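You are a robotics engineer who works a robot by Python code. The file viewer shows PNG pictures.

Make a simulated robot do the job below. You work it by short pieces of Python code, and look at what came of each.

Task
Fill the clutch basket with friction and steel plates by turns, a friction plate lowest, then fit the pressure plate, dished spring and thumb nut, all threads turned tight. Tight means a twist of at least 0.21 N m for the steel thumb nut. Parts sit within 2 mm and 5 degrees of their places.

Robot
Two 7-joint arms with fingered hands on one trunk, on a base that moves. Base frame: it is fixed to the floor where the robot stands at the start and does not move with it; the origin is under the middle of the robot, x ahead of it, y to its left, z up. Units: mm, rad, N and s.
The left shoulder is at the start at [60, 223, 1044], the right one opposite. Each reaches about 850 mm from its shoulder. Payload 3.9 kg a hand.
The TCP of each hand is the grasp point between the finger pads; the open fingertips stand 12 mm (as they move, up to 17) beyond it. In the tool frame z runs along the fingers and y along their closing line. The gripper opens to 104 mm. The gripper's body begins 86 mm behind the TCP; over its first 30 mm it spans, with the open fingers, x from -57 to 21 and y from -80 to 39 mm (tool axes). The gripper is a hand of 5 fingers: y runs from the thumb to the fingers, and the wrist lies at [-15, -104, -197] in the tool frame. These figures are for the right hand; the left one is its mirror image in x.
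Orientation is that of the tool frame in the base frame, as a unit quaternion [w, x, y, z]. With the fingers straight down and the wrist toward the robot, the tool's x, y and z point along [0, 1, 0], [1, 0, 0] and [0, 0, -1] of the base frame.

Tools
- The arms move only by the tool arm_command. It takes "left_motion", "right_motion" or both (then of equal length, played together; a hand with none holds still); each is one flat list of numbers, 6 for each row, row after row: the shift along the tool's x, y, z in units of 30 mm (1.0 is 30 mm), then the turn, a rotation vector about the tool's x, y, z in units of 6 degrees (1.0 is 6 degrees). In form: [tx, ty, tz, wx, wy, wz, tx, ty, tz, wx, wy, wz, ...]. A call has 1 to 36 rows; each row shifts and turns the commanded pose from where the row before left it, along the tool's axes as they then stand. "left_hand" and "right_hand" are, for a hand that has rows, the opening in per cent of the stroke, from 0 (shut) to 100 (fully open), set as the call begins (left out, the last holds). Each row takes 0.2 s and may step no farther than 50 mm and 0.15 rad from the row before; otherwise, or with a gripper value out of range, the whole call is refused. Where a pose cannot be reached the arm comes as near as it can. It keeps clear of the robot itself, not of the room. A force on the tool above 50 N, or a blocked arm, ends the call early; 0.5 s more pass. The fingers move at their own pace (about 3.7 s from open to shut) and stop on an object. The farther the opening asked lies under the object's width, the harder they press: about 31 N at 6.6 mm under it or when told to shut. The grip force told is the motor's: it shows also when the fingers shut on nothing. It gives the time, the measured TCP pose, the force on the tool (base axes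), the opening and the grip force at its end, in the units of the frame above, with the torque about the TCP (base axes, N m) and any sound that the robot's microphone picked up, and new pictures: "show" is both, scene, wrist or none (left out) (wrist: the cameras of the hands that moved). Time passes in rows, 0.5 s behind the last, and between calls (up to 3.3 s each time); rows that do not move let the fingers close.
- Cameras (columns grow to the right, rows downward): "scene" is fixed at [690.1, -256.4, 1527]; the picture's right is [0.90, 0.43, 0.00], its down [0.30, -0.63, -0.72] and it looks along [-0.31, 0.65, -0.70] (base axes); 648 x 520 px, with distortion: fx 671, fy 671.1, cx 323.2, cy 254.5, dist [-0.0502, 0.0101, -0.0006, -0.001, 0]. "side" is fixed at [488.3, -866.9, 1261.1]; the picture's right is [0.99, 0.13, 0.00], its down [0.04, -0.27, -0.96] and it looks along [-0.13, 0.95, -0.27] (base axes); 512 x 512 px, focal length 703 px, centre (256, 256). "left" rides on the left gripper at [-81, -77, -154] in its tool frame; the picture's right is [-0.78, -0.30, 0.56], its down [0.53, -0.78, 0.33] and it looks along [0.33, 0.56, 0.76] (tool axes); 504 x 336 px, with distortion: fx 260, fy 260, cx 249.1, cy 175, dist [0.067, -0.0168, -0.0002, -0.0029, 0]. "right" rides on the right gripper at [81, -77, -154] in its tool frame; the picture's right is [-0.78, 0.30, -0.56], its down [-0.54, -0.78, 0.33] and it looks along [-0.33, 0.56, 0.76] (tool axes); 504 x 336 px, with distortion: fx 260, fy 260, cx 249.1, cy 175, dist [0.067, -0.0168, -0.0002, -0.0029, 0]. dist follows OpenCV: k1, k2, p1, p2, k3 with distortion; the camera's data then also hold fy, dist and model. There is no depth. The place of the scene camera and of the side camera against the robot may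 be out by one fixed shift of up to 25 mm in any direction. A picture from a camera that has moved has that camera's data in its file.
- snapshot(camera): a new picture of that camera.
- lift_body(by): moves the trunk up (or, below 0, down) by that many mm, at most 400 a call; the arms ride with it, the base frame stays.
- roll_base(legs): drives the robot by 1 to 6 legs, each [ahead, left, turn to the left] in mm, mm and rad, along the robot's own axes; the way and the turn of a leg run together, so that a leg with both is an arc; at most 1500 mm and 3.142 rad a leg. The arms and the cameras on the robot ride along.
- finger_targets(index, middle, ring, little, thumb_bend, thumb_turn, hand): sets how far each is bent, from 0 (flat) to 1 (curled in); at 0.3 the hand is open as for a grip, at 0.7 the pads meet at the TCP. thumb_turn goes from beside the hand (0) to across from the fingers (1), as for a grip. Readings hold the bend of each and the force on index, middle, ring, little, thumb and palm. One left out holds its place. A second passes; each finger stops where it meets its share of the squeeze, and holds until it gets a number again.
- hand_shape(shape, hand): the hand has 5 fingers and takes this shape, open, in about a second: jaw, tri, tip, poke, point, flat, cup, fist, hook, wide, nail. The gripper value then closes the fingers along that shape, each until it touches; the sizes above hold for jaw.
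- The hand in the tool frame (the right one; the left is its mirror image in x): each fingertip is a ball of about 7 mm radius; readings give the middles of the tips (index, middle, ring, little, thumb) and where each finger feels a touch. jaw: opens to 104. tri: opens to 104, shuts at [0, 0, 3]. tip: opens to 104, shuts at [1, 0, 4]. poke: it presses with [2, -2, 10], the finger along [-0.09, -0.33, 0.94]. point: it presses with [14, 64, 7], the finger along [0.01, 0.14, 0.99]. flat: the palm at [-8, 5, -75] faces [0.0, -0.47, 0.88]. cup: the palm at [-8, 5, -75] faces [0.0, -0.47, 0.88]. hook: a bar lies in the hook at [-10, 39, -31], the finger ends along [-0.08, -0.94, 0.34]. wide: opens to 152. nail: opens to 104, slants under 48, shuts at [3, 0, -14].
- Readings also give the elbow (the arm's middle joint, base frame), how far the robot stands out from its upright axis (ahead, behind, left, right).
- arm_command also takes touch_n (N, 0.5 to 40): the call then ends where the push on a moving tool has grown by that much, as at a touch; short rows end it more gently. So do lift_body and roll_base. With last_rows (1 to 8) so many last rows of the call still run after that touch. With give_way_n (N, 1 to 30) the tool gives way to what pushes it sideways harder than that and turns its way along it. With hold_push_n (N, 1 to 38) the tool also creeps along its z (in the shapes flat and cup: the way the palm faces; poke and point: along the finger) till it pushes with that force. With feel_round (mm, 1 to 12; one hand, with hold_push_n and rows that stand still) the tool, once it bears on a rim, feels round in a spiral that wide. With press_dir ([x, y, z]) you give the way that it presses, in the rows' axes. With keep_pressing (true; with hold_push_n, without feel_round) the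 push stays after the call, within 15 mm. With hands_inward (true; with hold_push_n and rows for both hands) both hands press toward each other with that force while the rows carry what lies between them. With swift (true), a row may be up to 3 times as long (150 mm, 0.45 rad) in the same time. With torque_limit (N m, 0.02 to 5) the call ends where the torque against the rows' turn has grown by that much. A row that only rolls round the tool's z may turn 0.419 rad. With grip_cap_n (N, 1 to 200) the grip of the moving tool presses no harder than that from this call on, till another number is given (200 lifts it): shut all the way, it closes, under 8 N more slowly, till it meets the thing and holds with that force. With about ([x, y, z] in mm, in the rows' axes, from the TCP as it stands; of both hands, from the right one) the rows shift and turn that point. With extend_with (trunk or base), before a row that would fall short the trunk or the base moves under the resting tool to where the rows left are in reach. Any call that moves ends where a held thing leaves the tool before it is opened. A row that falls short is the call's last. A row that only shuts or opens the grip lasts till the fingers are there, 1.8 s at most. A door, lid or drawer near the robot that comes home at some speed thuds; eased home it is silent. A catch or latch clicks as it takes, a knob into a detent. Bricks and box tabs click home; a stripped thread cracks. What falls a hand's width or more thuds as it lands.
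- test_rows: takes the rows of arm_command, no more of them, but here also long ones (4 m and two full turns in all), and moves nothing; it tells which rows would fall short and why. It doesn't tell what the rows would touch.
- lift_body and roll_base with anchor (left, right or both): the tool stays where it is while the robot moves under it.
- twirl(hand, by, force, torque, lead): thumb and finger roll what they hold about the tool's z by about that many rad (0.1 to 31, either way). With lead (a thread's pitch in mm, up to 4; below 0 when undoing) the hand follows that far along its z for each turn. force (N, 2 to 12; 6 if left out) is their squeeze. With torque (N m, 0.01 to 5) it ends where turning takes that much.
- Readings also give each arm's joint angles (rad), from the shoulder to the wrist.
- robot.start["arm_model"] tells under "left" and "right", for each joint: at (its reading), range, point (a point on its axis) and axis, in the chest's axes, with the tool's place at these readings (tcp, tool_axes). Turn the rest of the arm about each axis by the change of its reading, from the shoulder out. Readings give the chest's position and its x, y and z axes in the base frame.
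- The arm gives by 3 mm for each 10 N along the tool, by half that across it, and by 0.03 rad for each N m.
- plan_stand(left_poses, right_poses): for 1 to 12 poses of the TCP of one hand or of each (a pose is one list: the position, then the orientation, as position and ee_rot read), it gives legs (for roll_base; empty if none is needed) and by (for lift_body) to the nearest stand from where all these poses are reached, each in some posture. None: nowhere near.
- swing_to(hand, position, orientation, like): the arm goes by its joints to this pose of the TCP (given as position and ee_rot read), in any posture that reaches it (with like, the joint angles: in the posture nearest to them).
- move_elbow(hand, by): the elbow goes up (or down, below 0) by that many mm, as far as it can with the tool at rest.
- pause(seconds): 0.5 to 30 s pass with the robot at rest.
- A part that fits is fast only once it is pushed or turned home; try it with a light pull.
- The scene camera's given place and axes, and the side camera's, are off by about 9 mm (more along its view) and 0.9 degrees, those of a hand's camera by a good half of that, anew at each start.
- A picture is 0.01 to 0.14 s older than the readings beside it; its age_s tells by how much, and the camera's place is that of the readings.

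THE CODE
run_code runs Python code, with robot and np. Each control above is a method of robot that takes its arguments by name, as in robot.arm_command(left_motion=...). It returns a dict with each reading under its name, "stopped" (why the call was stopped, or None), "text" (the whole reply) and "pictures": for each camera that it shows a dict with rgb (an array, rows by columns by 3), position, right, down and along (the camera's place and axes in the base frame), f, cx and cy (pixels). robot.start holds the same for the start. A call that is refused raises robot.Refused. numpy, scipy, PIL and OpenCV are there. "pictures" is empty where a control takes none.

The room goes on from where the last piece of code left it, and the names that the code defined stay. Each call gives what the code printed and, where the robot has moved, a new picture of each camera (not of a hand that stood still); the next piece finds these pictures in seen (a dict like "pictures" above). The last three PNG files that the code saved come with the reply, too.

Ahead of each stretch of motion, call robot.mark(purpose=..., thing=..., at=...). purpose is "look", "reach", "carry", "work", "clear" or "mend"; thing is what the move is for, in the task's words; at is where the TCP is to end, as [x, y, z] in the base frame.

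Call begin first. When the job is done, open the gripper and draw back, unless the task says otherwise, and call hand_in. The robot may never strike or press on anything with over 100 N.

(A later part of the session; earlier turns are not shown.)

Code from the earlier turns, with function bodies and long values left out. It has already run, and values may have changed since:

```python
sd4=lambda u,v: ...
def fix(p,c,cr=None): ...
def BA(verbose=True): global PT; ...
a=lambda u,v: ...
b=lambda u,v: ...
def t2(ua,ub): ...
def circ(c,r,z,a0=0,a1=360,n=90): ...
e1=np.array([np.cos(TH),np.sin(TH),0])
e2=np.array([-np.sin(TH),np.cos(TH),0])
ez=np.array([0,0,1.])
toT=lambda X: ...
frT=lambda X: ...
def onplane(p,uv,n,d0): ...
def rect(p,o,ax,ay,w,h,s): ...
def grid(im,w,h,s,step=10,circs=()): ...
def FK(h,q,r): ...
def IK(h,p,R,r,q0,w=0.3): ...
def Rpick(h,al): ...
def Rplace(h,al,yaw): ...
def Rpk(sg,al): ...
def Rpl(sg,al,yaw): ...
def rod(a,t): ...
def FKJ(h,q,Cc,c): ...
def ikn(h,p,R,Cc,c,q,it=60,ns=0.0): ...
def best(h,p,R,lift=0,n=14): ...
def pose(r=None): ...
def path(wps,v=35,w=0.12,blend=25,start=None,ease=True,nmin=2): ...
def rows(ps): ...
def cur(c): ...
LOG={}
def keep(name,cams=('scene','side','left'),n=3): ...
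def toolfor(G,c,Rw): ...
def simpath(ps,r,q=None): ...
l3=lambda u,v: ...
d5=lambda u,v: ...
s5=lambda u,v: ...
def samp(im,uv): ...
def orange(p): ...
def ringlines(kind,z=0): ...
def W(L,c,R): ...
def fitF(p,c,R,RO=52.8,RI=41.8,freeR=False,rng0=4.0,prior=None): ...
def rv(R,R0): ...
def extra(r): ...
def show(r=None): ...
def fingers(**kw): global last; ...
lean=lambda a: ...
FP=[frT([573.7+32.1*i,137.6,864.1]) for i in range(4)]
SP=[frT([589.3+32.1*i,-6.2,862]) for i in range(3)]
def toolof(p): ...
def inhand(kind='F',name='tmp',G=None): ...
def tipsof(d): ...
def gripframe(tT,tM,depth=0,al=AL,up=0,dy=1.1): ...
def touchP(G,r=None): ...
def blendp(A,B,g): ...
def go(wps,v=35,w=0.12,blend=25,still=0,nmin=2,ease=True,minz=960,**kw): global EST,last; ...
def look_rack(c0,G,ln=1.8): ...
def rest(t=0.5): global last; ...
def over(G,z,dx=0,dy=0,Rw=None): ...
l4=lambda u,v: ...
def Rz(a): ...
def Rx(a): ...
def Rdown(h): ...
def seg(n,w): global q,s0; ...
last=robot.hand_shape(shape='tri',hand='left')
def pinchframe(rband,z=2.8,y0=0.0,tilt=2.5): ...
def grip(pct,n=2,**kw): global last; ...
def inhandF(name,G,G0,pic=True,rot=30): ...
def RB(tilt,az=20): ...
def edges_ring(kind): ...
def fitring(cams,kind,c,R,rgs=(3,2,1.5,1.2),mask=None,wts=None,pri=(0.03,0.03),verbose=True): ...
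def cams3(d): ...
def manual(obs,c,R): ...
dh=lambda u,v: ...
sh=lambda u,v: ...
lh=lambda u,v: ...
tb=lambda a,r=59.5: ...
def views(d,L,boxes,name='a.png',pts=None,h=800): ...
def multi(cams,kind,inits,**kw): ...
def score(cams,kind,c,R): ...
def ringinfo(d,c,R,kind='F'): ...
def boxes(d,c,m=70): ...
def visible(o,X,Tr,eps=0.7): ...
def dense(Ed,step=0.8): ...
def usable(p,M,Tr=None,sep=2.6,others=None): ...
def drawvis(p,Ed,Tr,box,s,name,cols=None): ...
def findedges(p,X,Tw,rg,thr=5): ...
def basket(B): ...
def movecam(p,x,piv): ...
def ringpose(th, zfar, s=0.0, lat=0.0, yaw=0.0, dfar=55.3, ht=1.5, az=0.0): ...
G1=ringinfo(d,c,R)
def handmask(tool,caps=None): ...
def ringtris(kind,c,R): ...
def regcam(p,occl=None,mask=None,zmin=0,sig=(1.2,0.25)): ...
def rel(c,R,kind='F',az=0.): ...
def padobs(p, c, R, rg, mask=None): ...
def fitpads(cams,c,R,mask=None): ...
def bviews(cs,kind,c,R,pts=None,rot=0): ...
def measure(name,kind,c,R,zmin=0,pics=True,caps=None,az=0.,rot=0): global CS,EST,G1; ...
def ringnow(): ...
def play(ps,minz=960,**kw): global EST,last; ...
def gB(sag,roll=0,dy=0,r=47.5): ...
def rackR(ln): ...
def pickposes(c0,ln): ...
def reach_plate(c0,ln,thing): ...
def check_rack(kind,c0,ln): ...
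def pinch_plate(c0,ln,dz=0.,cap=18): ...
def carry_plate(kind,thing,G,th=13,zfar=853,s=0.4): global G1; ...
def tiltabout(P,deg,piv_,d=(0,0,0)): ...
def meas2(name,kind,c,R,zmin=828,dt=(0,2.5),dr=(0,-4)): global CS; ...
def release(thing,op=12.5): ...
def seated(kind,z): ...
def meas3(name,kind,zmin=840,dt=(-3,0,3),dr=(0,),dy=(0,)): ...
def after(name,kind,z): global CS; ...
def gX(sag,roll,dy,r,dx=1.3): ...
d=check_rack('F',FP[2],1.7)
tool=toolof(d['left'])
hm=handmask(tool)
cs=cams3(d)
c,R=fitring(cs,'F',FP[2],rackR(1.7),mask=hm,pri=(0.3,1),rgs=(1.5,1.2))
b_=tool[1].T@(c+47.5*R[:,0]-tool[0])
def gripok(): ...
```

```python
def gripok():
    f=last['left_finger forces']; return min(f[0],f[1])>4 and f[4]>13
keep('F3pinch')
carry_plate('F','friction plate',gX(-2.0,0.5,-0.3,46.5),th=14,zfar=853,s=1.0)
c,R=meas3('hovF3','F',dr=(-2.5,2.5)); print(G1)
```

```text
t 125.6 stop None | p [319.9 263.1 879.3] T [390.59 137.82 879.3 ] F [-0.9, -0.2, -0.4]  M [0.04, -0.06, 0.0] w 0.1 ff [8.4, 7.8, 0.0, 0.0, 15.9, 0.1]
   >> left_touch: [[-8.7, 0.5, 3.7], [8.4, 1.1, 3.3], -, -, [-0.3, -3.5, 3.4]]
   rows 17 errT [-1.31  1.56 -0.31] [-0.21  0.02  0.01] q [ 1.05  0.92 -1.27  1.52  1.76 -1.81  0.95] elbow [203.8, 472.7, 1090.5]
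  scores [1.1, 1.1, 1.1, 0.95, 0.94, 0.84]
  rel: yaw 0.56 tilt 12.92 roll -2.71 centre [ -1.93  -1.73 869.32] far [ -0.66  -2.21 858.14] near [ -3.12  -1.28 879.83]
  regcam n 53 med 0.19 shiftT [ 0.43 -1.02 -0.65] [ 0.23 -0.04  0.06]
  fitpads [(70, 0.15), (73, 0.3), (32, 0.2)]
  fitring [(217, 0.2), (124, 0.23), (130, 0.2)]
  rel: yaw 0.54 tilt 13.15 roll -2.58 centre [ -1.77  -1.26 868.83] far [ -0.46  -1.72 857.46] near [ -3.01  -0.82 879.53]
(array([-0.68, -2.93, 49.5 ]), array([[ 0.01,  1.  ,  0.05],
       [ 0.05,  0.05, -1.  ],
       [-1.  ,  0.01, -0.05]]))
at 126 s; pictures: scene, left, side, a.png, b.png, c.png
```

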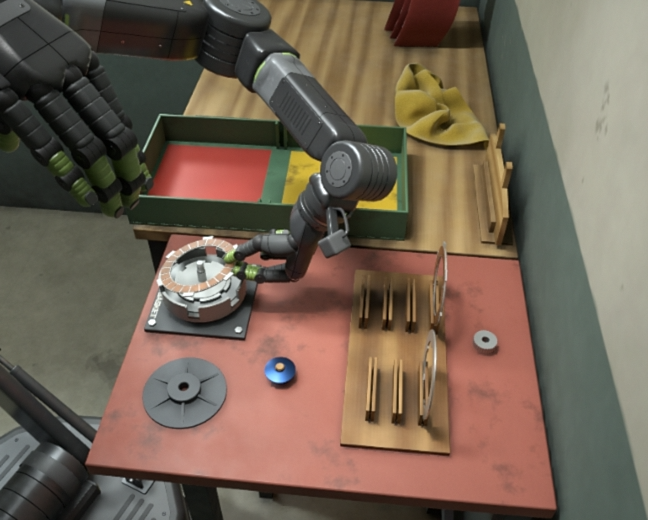

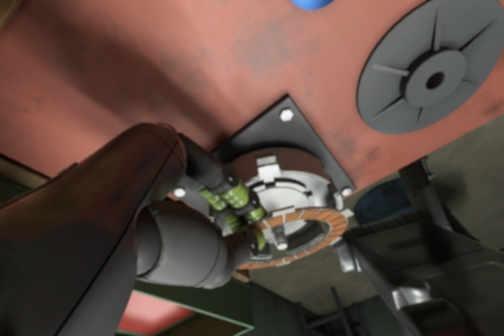

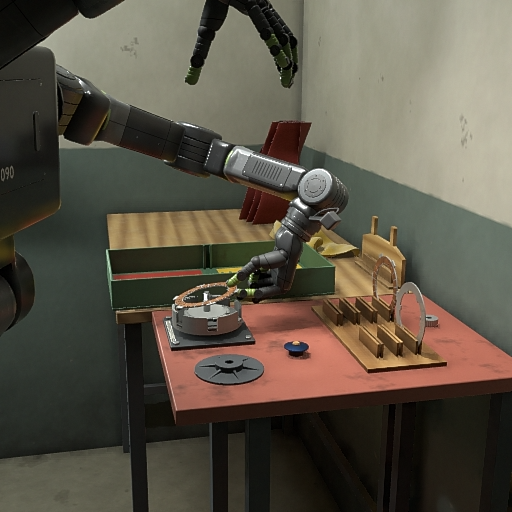

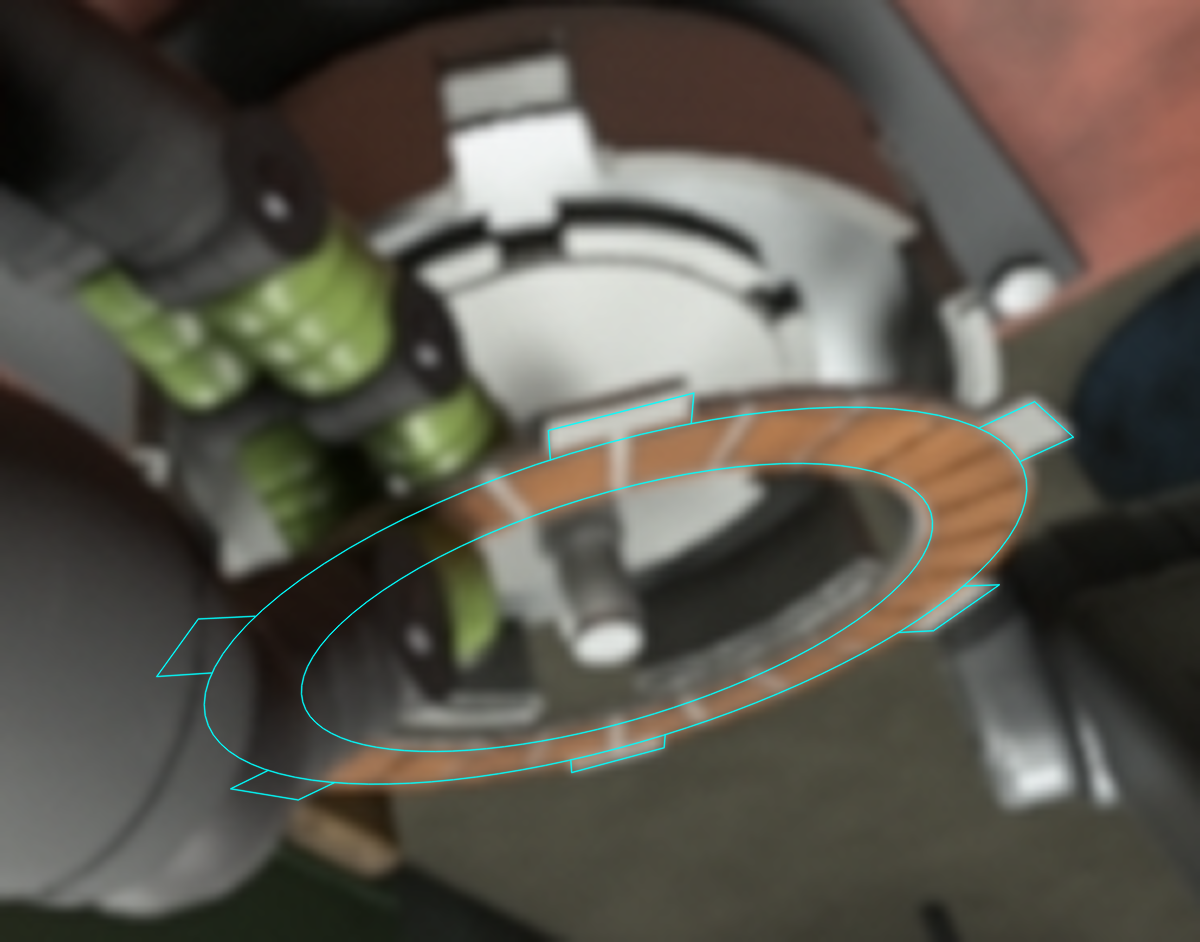

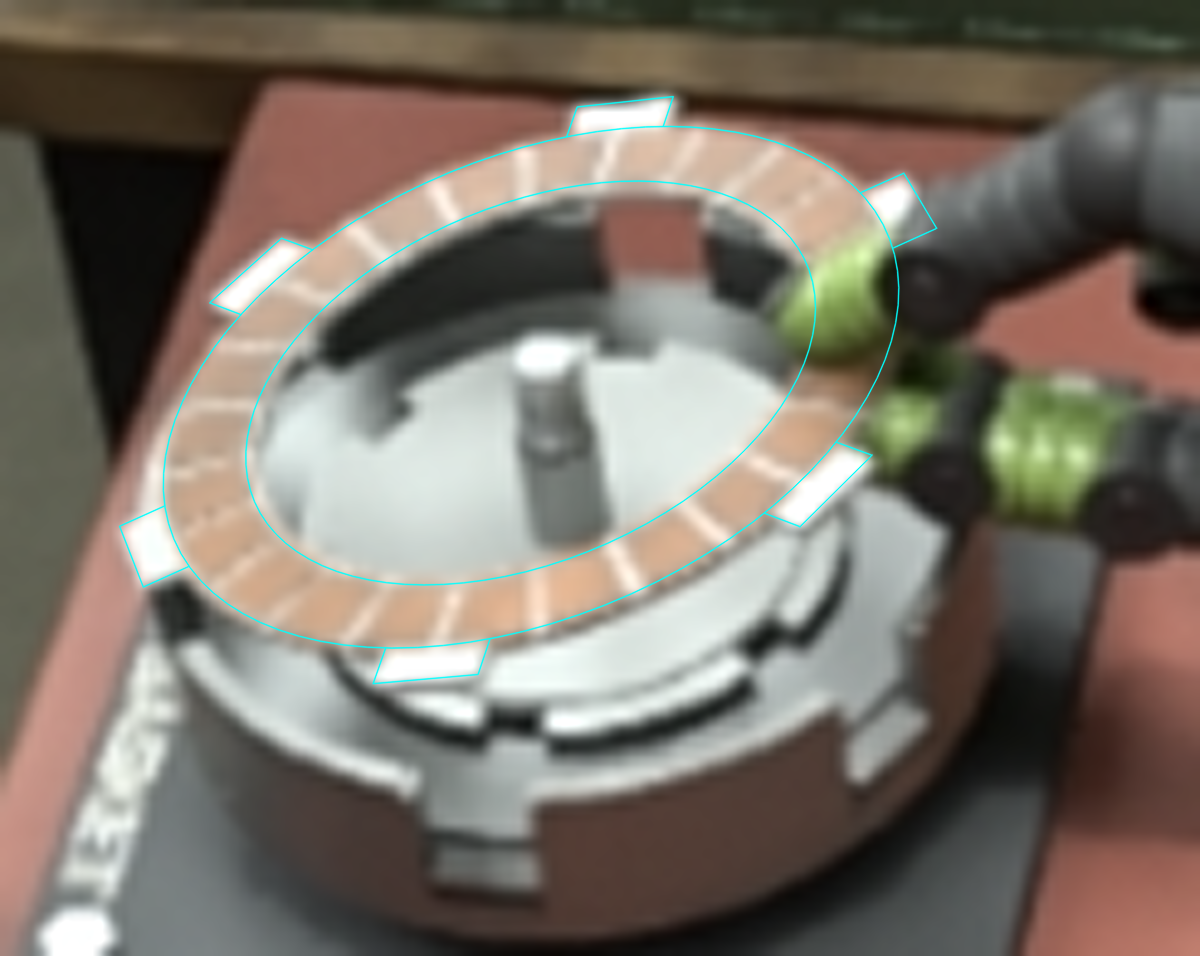

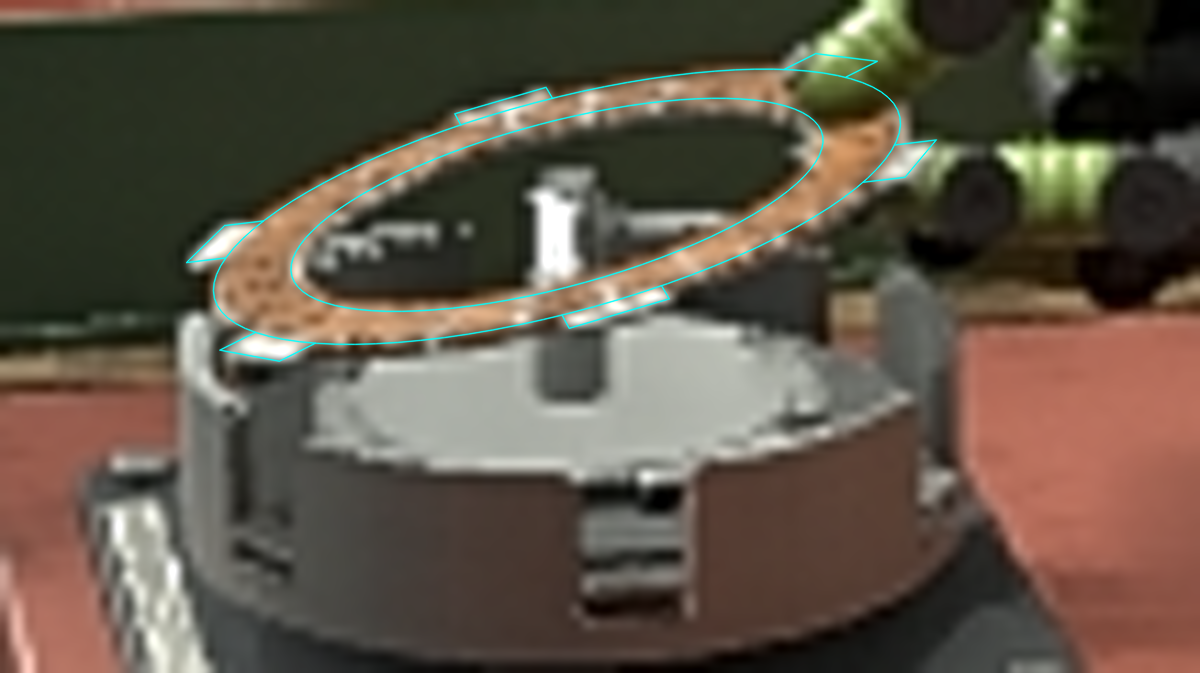

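```python
go([toolfor(G1,*ringpose(15,850,1.1,lat=0.3,yaw=0.1)),toolfor(G1,*ringpose(20.5,836,1.6,lat=0.3,yaw=0.1))],v=4,w=0.035,blend=2)
c,R=meas3('dipF3','F',zmin=835,dt=(-4,0))
```

```text
t 127.3 stop None | p [320.1 261.8 875.1] T [390.34 136.53 875.1 ] F [-0.2, 0.2, -0.7]  M [0.0, 0.0, -0.03] w 0.1 ff [8.4, 7.7, 0.1, 0.0, 15.9, 0.0]
   >> left_touch: [[-9.4, -0.3, 3.9], [8.9, 1.1, 2.9], -, -, [-0.2, -3.7, 3.1]]
   rows 7 errT [ 1.34 -1.73  1.35] [ 0.28 -0.01 -0.27] q [ 1.06  0.95 -1.27  1.64  1.67 -1.76  1.04] elbow [195.2, 477.4, 1095.0] pred [ 196.  481. 1096.]
  scores [1.07, 0.79]
  rel: yaw 0.41 tilt 19.81 roll -0.19 centre [ -1.7   -0.01 858.  ] far [  1.26  -0.34 841.05] near [ -4.48   0.3  873.92]
  regcam n 83 med 0.24 shiftT [-0.68 -0.42 -0.42] [ 0.15 -0.01  0.28]
  fitpads [(71, 0.19), (91, 0.23), (34, 0.21)]
  fitring [(216, 0.17), (127, 0.22), (133, 0.19)]
  rel: yaw 0.29 tilt 19.94 roll -0.03 centre [ -1.74   0.45 857.47] far [  1.26   0.21 840.42] near [ -4.56   0.67 873.5 ]
at 127 s; pictures: scene, left, side, a.png, b.png, c.png
```

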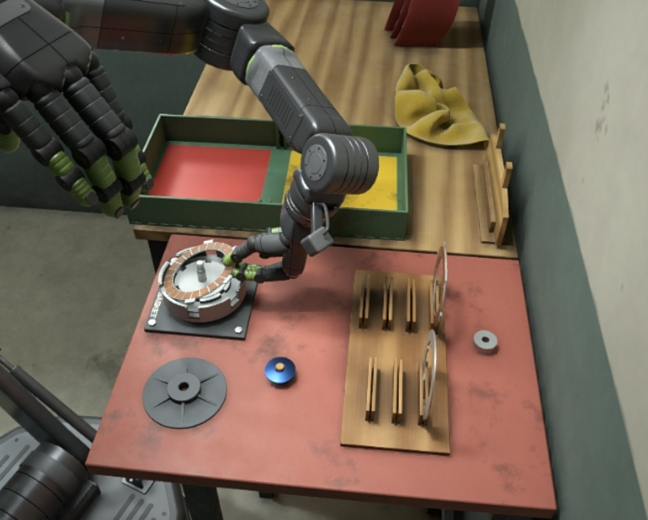

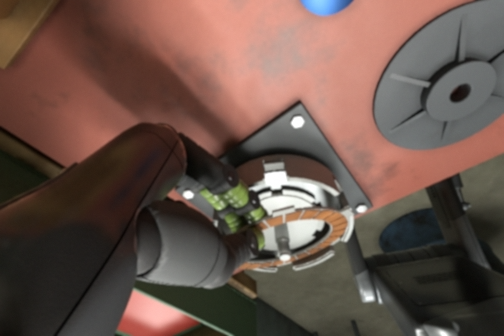

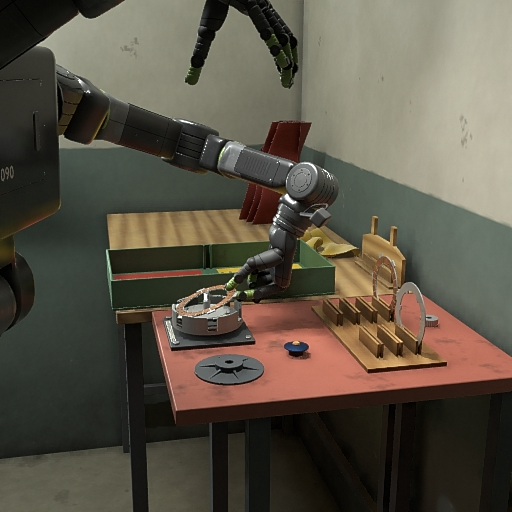

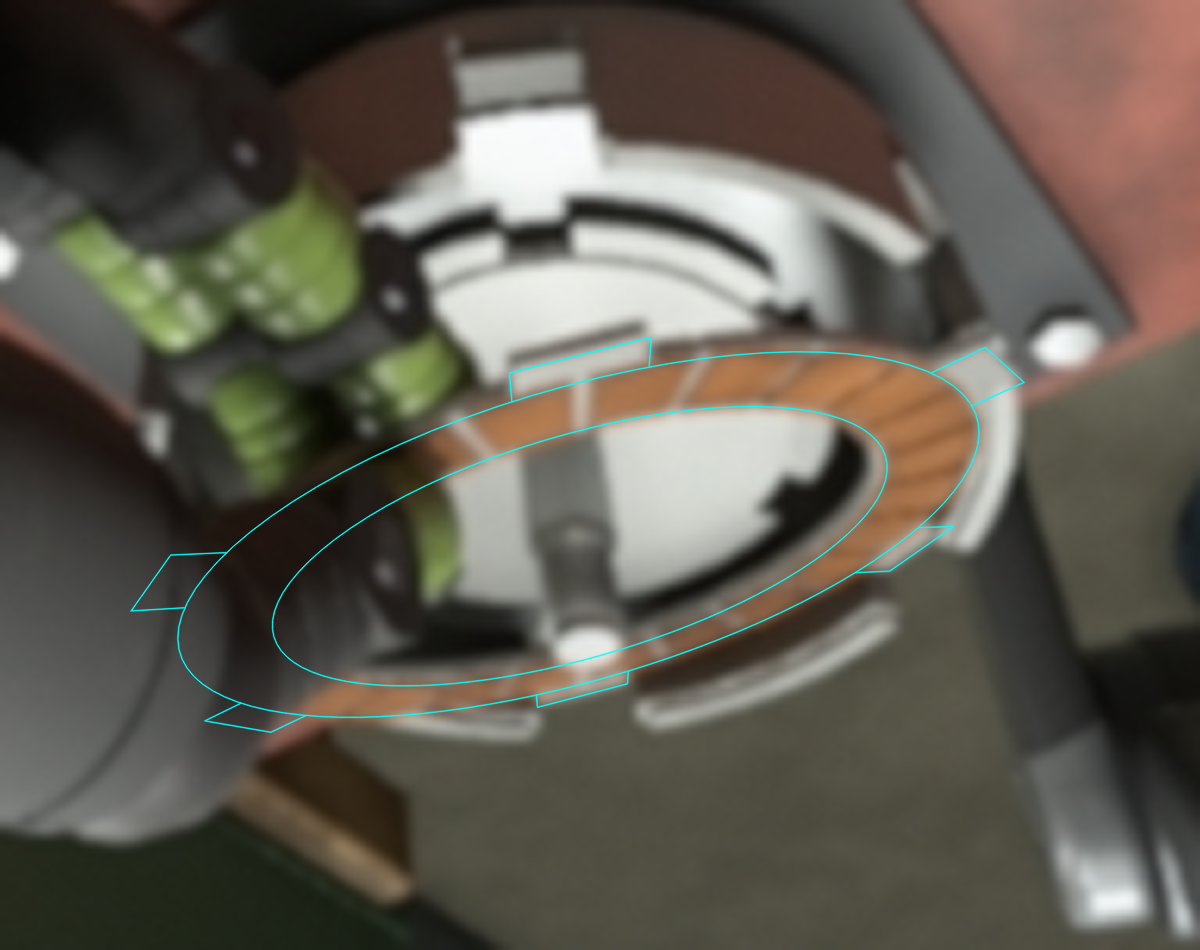

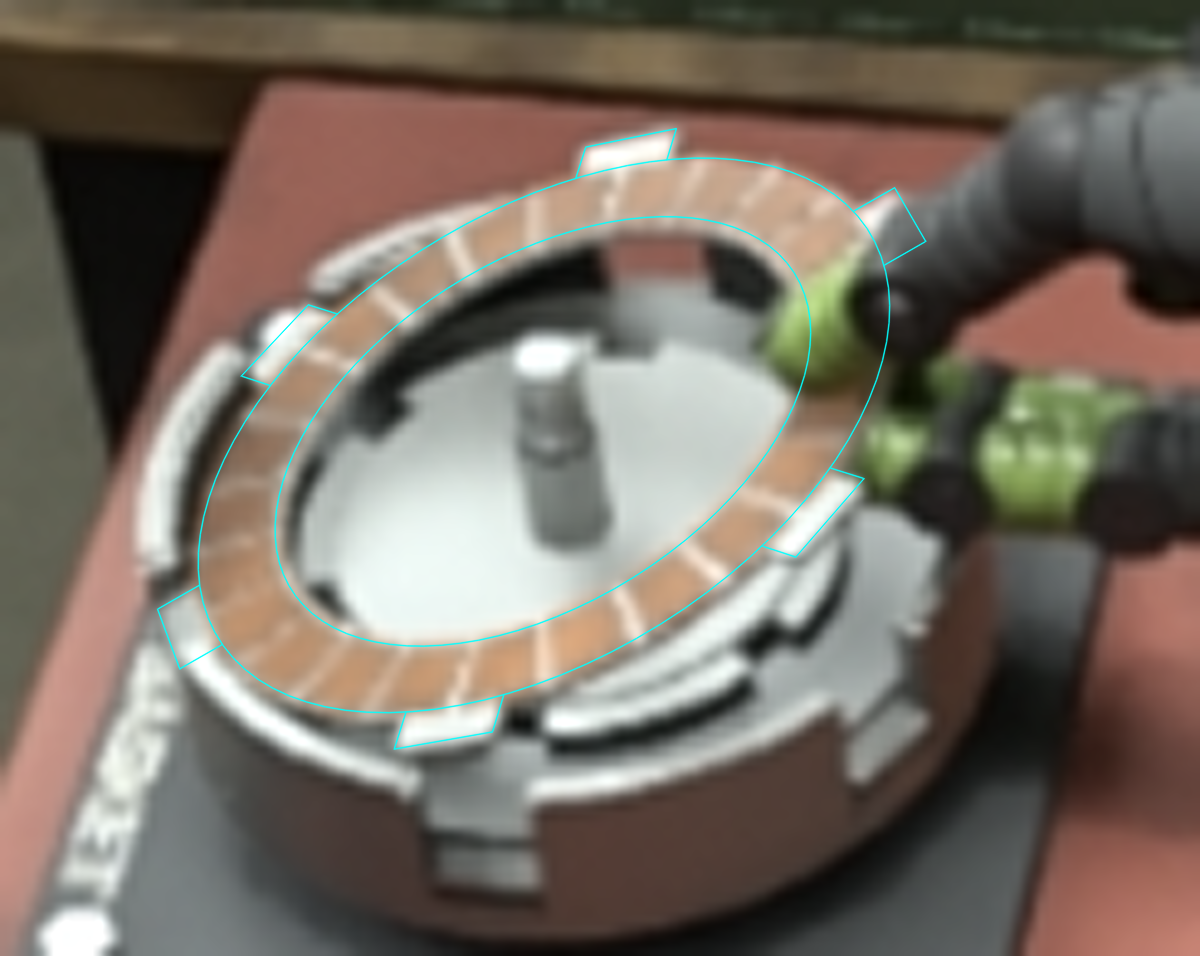

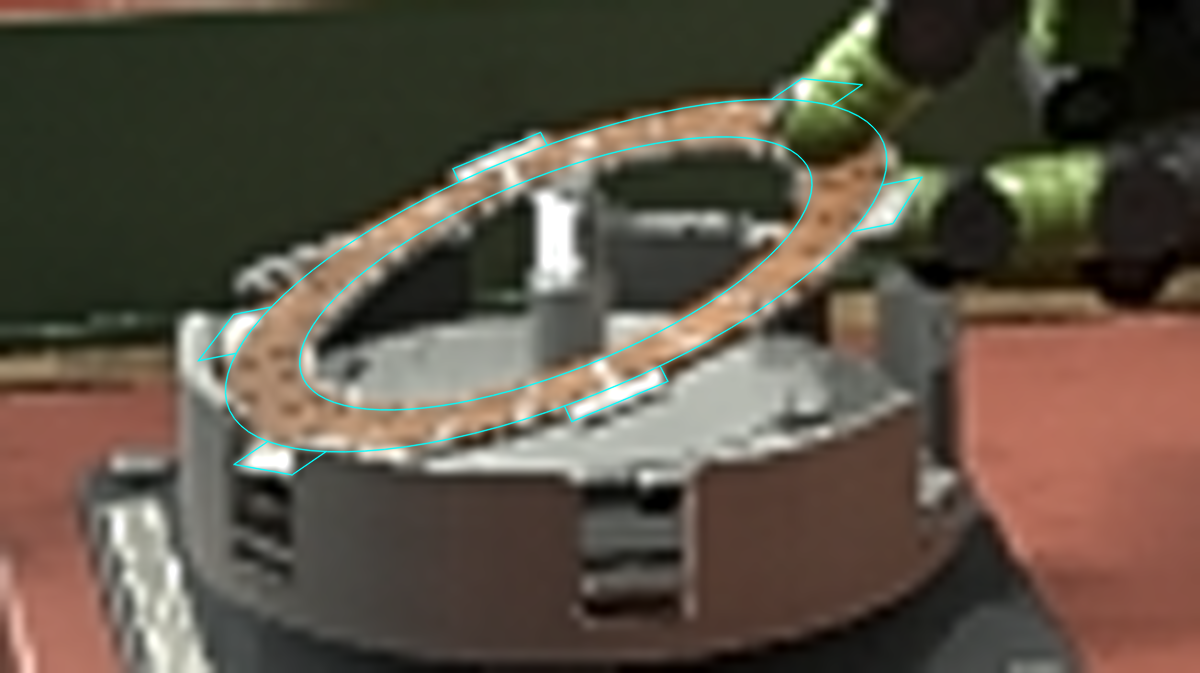

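```python
release('friction plate')
hm=after('F3rel','F',835.1)
```

```text
t 129.8 stop None | p [345.1 271.3 878.4] T [417.08 136.91 878.4 ] F [-0.3, -0.4, -0.2]  M [-0.01, -0.01, -0.04] w 12.6 ff [0.1, 0.1, 0.1, 0.0, 0.0, 0.0]
   rows 11 errT [-0.01 -0.39 -0.24] [0.1  0.1  0.02] q [ 1.09  0.91 -1.26  1.52  1.66 -1.8   0.98] elbow [211.0, 468.8, 1095.6]
  regcam n 68 med 0.19 shiftT [ 0.75 -0.86 -0.92] [-0.04 -0.09  0.11]
at 130 s; pictures: scene, left, side, a.png, b.png, c.png
```

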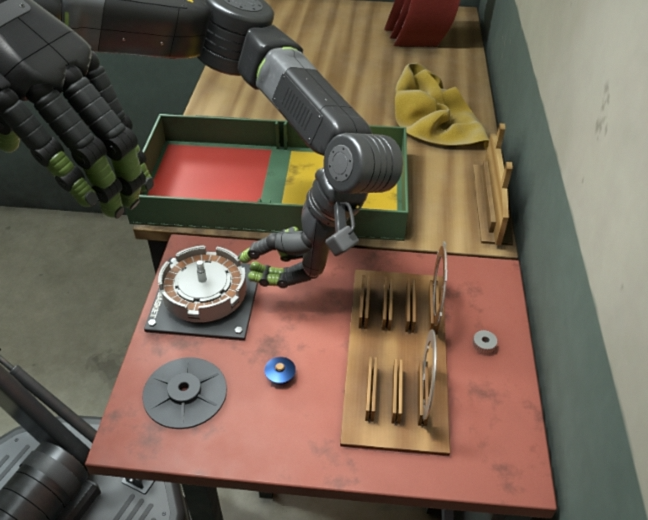

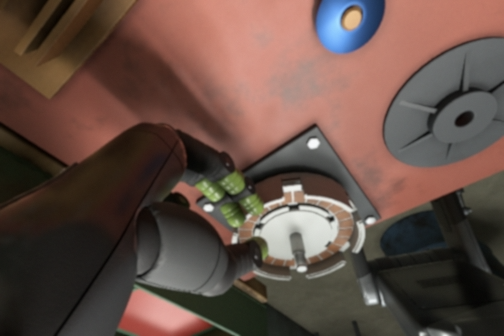

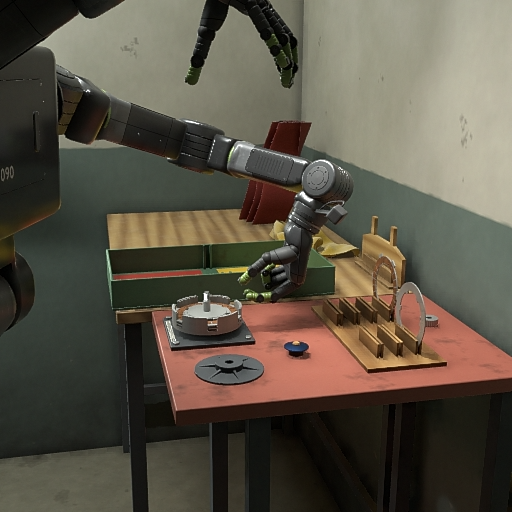

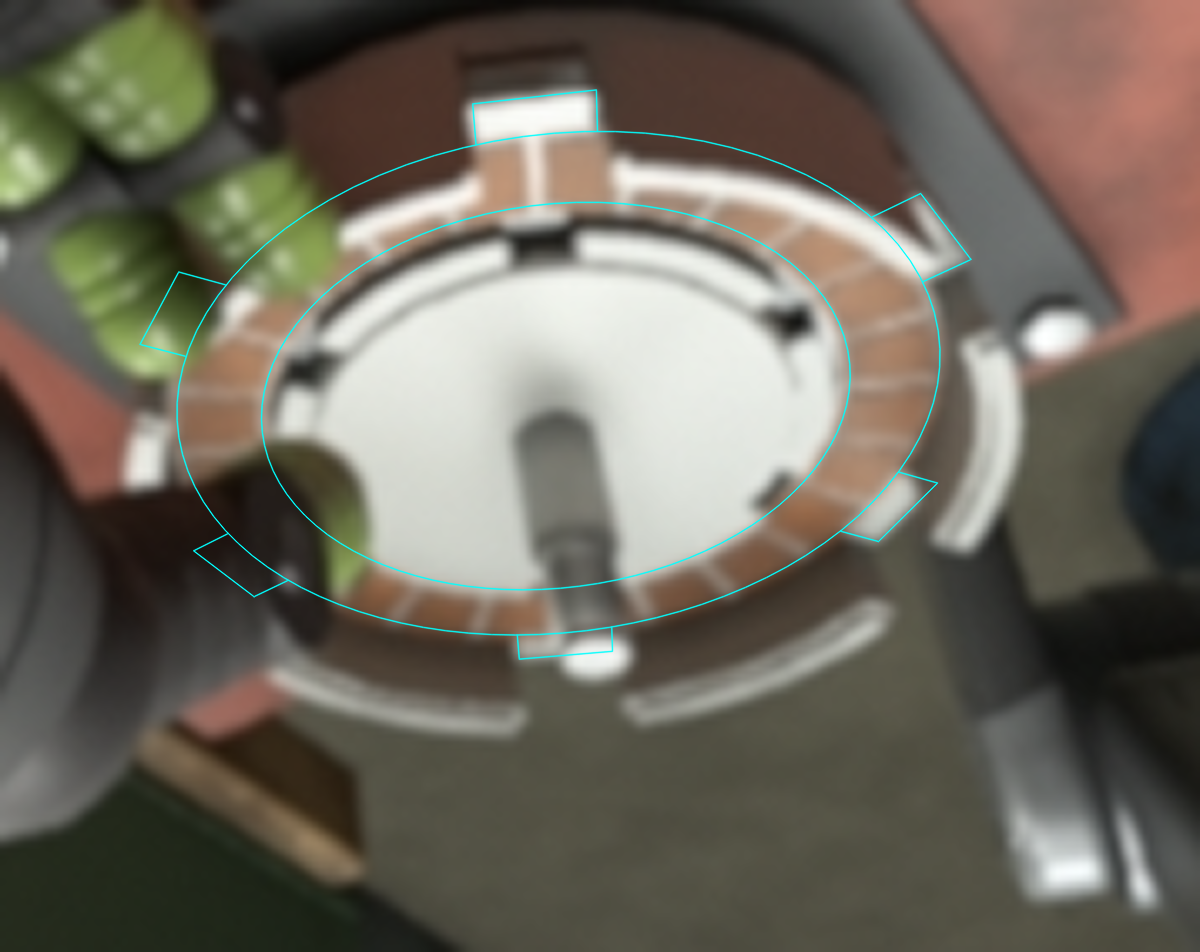

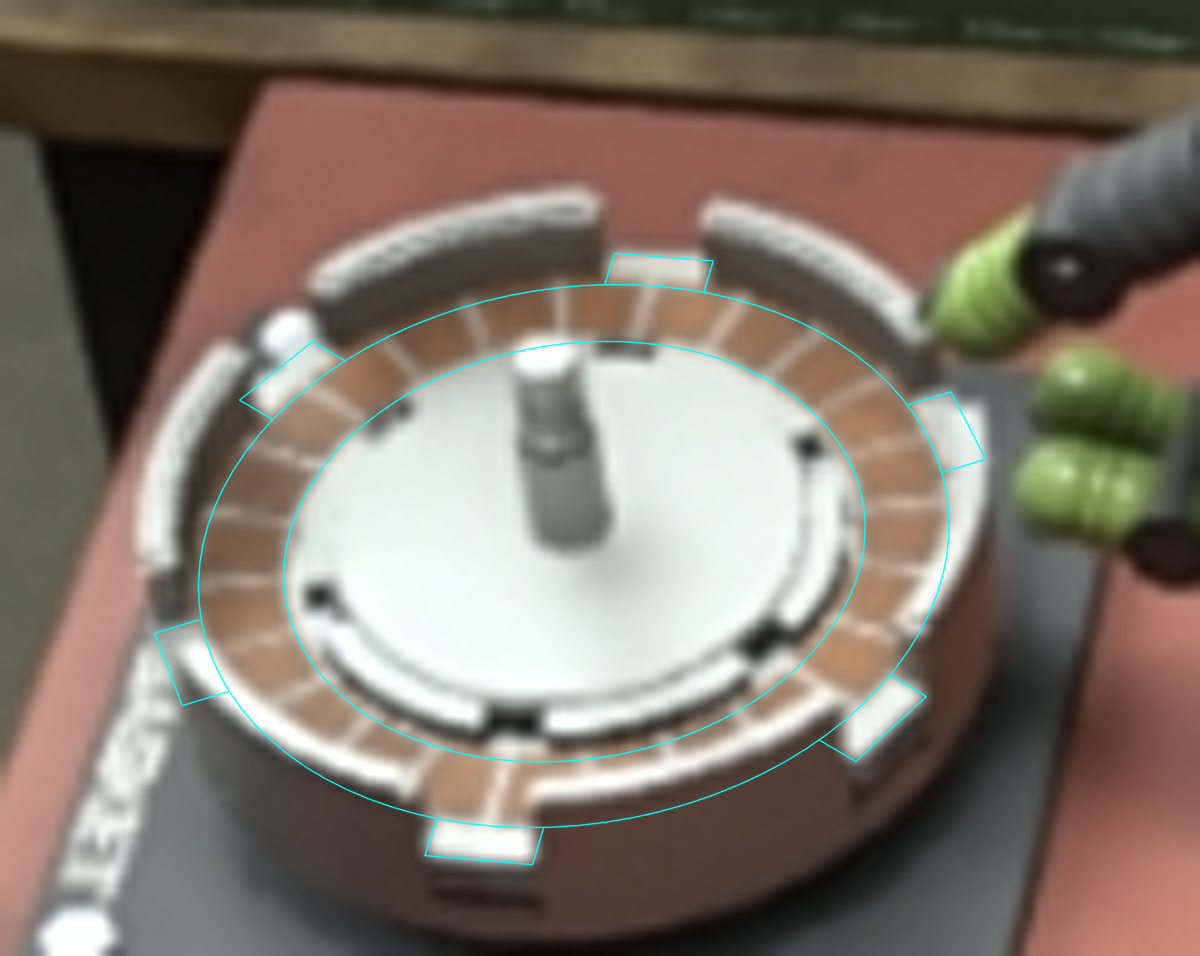

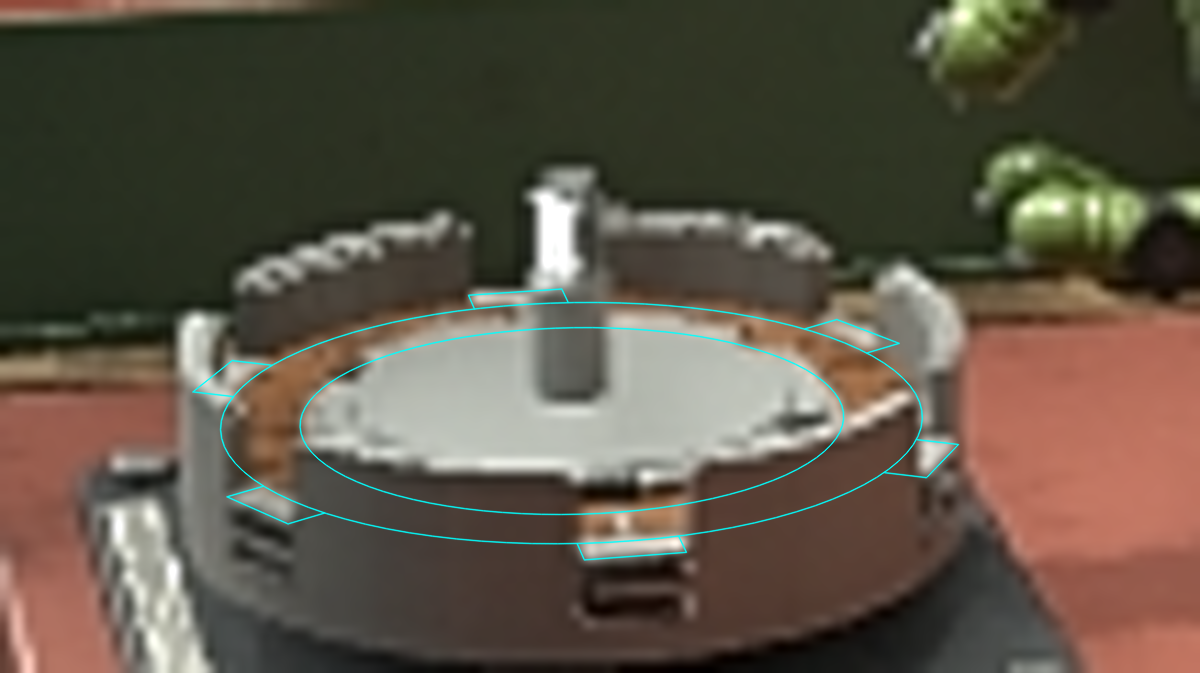

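```python
reach_plate(SP[2]-0.5*e1+0.5*e2-1*ez,2,'steel plate')
d=check_rack('S',SP[2]-1*e1+1.5*e2-2.5*ez,2); LOG['atS3']=d
tool=toolof(d['left']); hm=handmask(tool); cs=cams3(d)
inits=[(SP[2]+dz*ez+dx*e1,rackR(ln)) for dz in (0,-2,-4) for dx in (0,-1.5) for ln in (2,0)]
c,R=multi(cs,'S',inits,mask=hm,pri=(0.1,0.5),rgs=(2,1.5,1.2)); print(toT(c),rv(R,rackR(2)),'band in tool',tool[1].T@(c+46.5*R[:,0]-tool[0]))
```

```text
t 132.9 stop None | p [613.9 219.4 911.6] T [651.92  -3.8  911.6 ] F [-0.2, 0.6, -0.4]  M [0.02, 0.01, -0.03] w 12.6 ff [0.0, 0.0, 0.0, 0.1, 0.1, 0.0]
   rows 13 errT [-0.86  1.93  0.11] [-0.16  0.14 -0.08] q [ 1.26  0.68 -1.4   1.59  0.5  -1.26  1.34] elbow [269.3, 412.7, 1108.3] pred [ 271.  412. 1105.]
  fitring [(73, 0.17)]
  hand cam: ring T [652.64  -2.72 859.45] [-0.13  0.07 -0.09] band in tool [0.38 1.78 5.87]
  wanted [0.14 1.29 3.31]
  scores [1.22, 1.22, 1.21, 1.19, 1.19, 1.18, 1.18, 1.17, 1.15, 1.15, 1.14, 1.1]
[653.64  -2.97 859.41] [-2.83 -0.97 -1.4 ] band in tool [2.3  1.62 6.93]
at 133 s; pictures: scene, left, side, a.png
```

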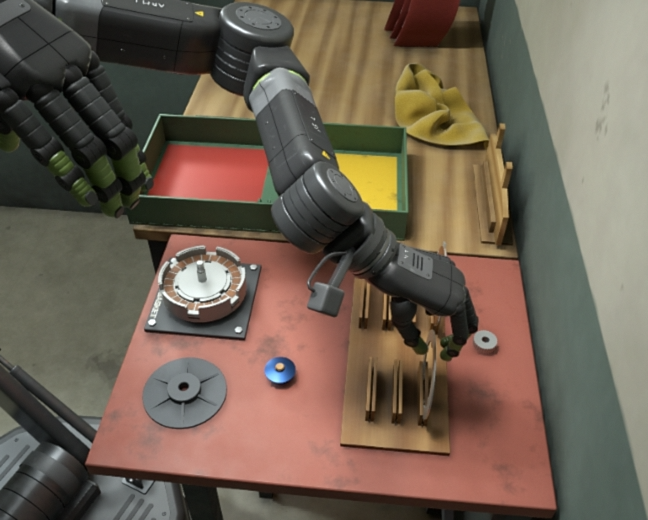

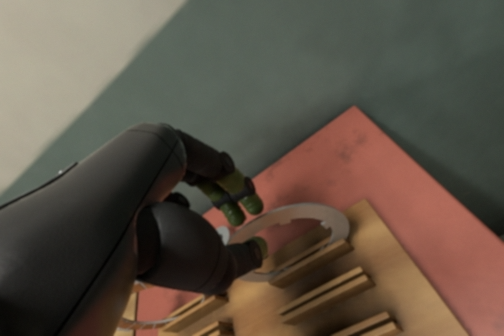

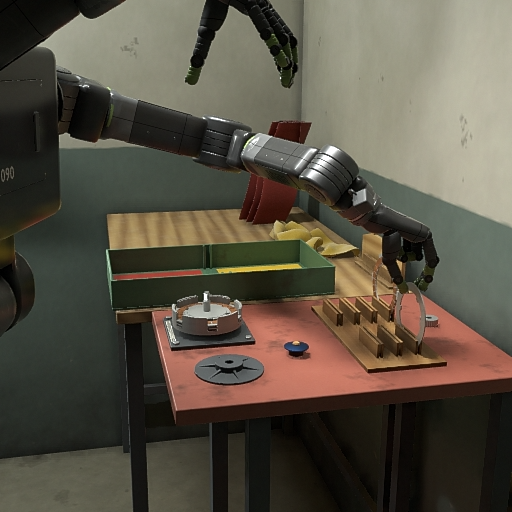

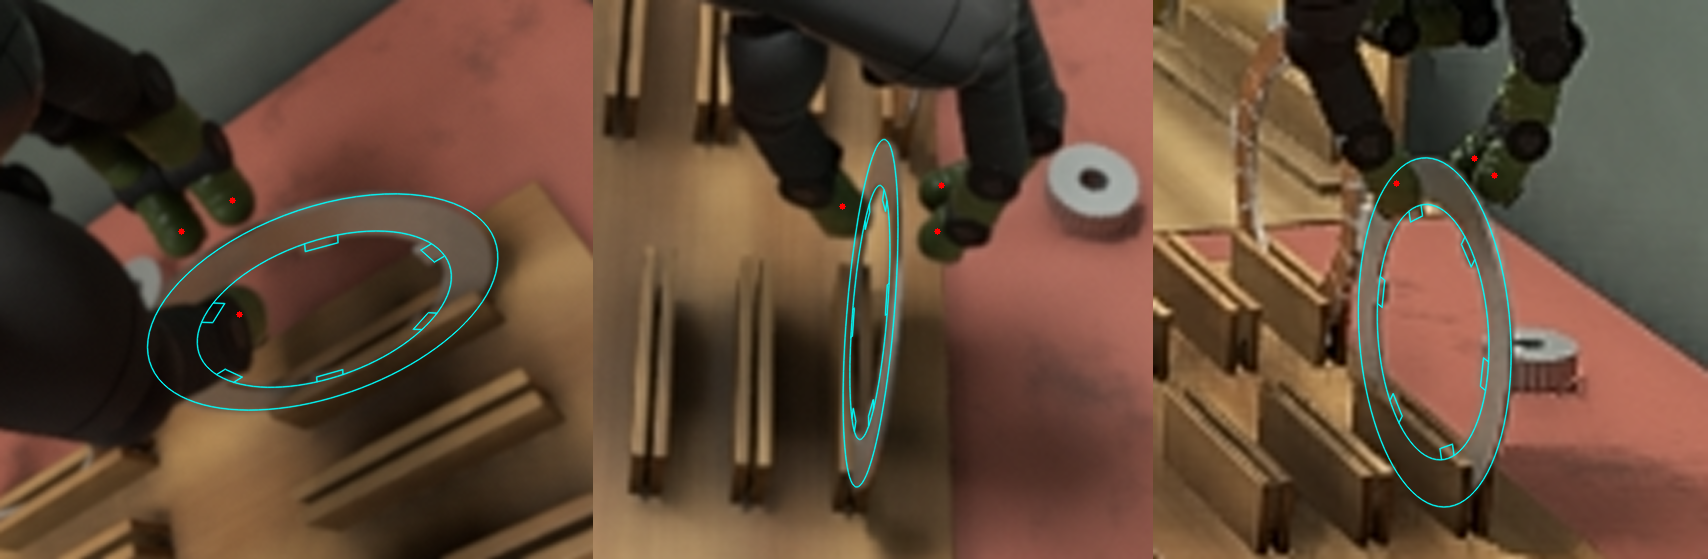

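```python
pinch_plate(SP[2]-0.7*e1+1.6*e2,2,-3.0)
if gripok():
    carry_plate('S','steel plate',gX(-1.5,2.0,0,46.5,dx=0.5),th=15,zfar=852,s=1.0)
    c,R=meas3('hovS3','S',dr=(-3,0,3)); print(G1)
```

```text
t 134.4 stop None | p [616.6 219.1 907.6] T [654.35  -5.   907.6 ] F [-2.9, -2.3, -1.1] [-1.86, -1.36, 0.0] M [-0.03, 0.0, -0.01] w 0.0 ff [7.1, 6.6, 0.0, 0.0, 16.9, 0.0]
   >> left_touch: [[-7.6, 0.8, 3.2], [10.8, 0.7, 2.6], -, -, [0.9, -1.0, 2.7]]
   rows 5 errT [-0.73 -0.37 -1.89] [-0.22  0.26  0.29] q [ 1.29  0.64 -1.37  1.47  0.7  -1.27  1.2 ] elbow [279.2, 402.7, 1114.4]
   tips [[-8.7, 5.5, 3.2], [9.9, 4.8, 3.6], [24.1, -6.9, -61.0], [36.0, -7.5, -65.9], [0.4, -5.9, 3.5]]
t 138.6 stop None | p [320.8 262.1 878.9] T [391.1  136.57 878.9 ] F [0.4, -0.2, -0.4]  M [0.02, -0.08, 0.01] w 0.0 ff [7.1, 10.8, 0.1, 0.0, 17.3, 0.1]
   >> left_touch: [[-7.9, 0.8, 3.7], [7.2, 0.3, 2.7], -, -, [0.8, -1.1, 2.9]]
   rows 18 errT [-0.5  -0.49 -0.54] [0.13 0.01 0.07] q [ 1.08  0.92 -1.31  1.52  1.77 -1.8   0.98] elbow [206.9, 472.3, 1091.3]
  scores [1.46, 1.45, 1.45, 1.45, 0.69, 0.67, 0.67, 0.6, 0.51]
  rel: yaw 0.76 tilt 17.65 roll 4.31 centre [  2.2   -1.85 864.14] far [  4.56  -2.49 848.97] near [ -0.02  -1.25 878.39]
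  regcam n 60 med 0.2 shiftT [ 1.94  0.54 -0.73] [0.24 0.02 0.11]
  fitring [(88, 0.53), (168, 0.21), (152, 0.22)]
  rel: yaw 0.95 tilt 18.13 roll 4.49 centre [  2.07  -1.28 863.48] far [  4.56  -2.07 847.92] near [ -0.27  -0.55 878.1 ]
(array([-0.52,  2.64, 47.  ]), array([[ 0.02,  1.  , -0.05],
       [-0.03, -0.05, -1.  ],
       [-1.  ,  0.02,  0.03]]))
at 139 s; pictures: scene, left, side, a.png, b.png, c.png
```

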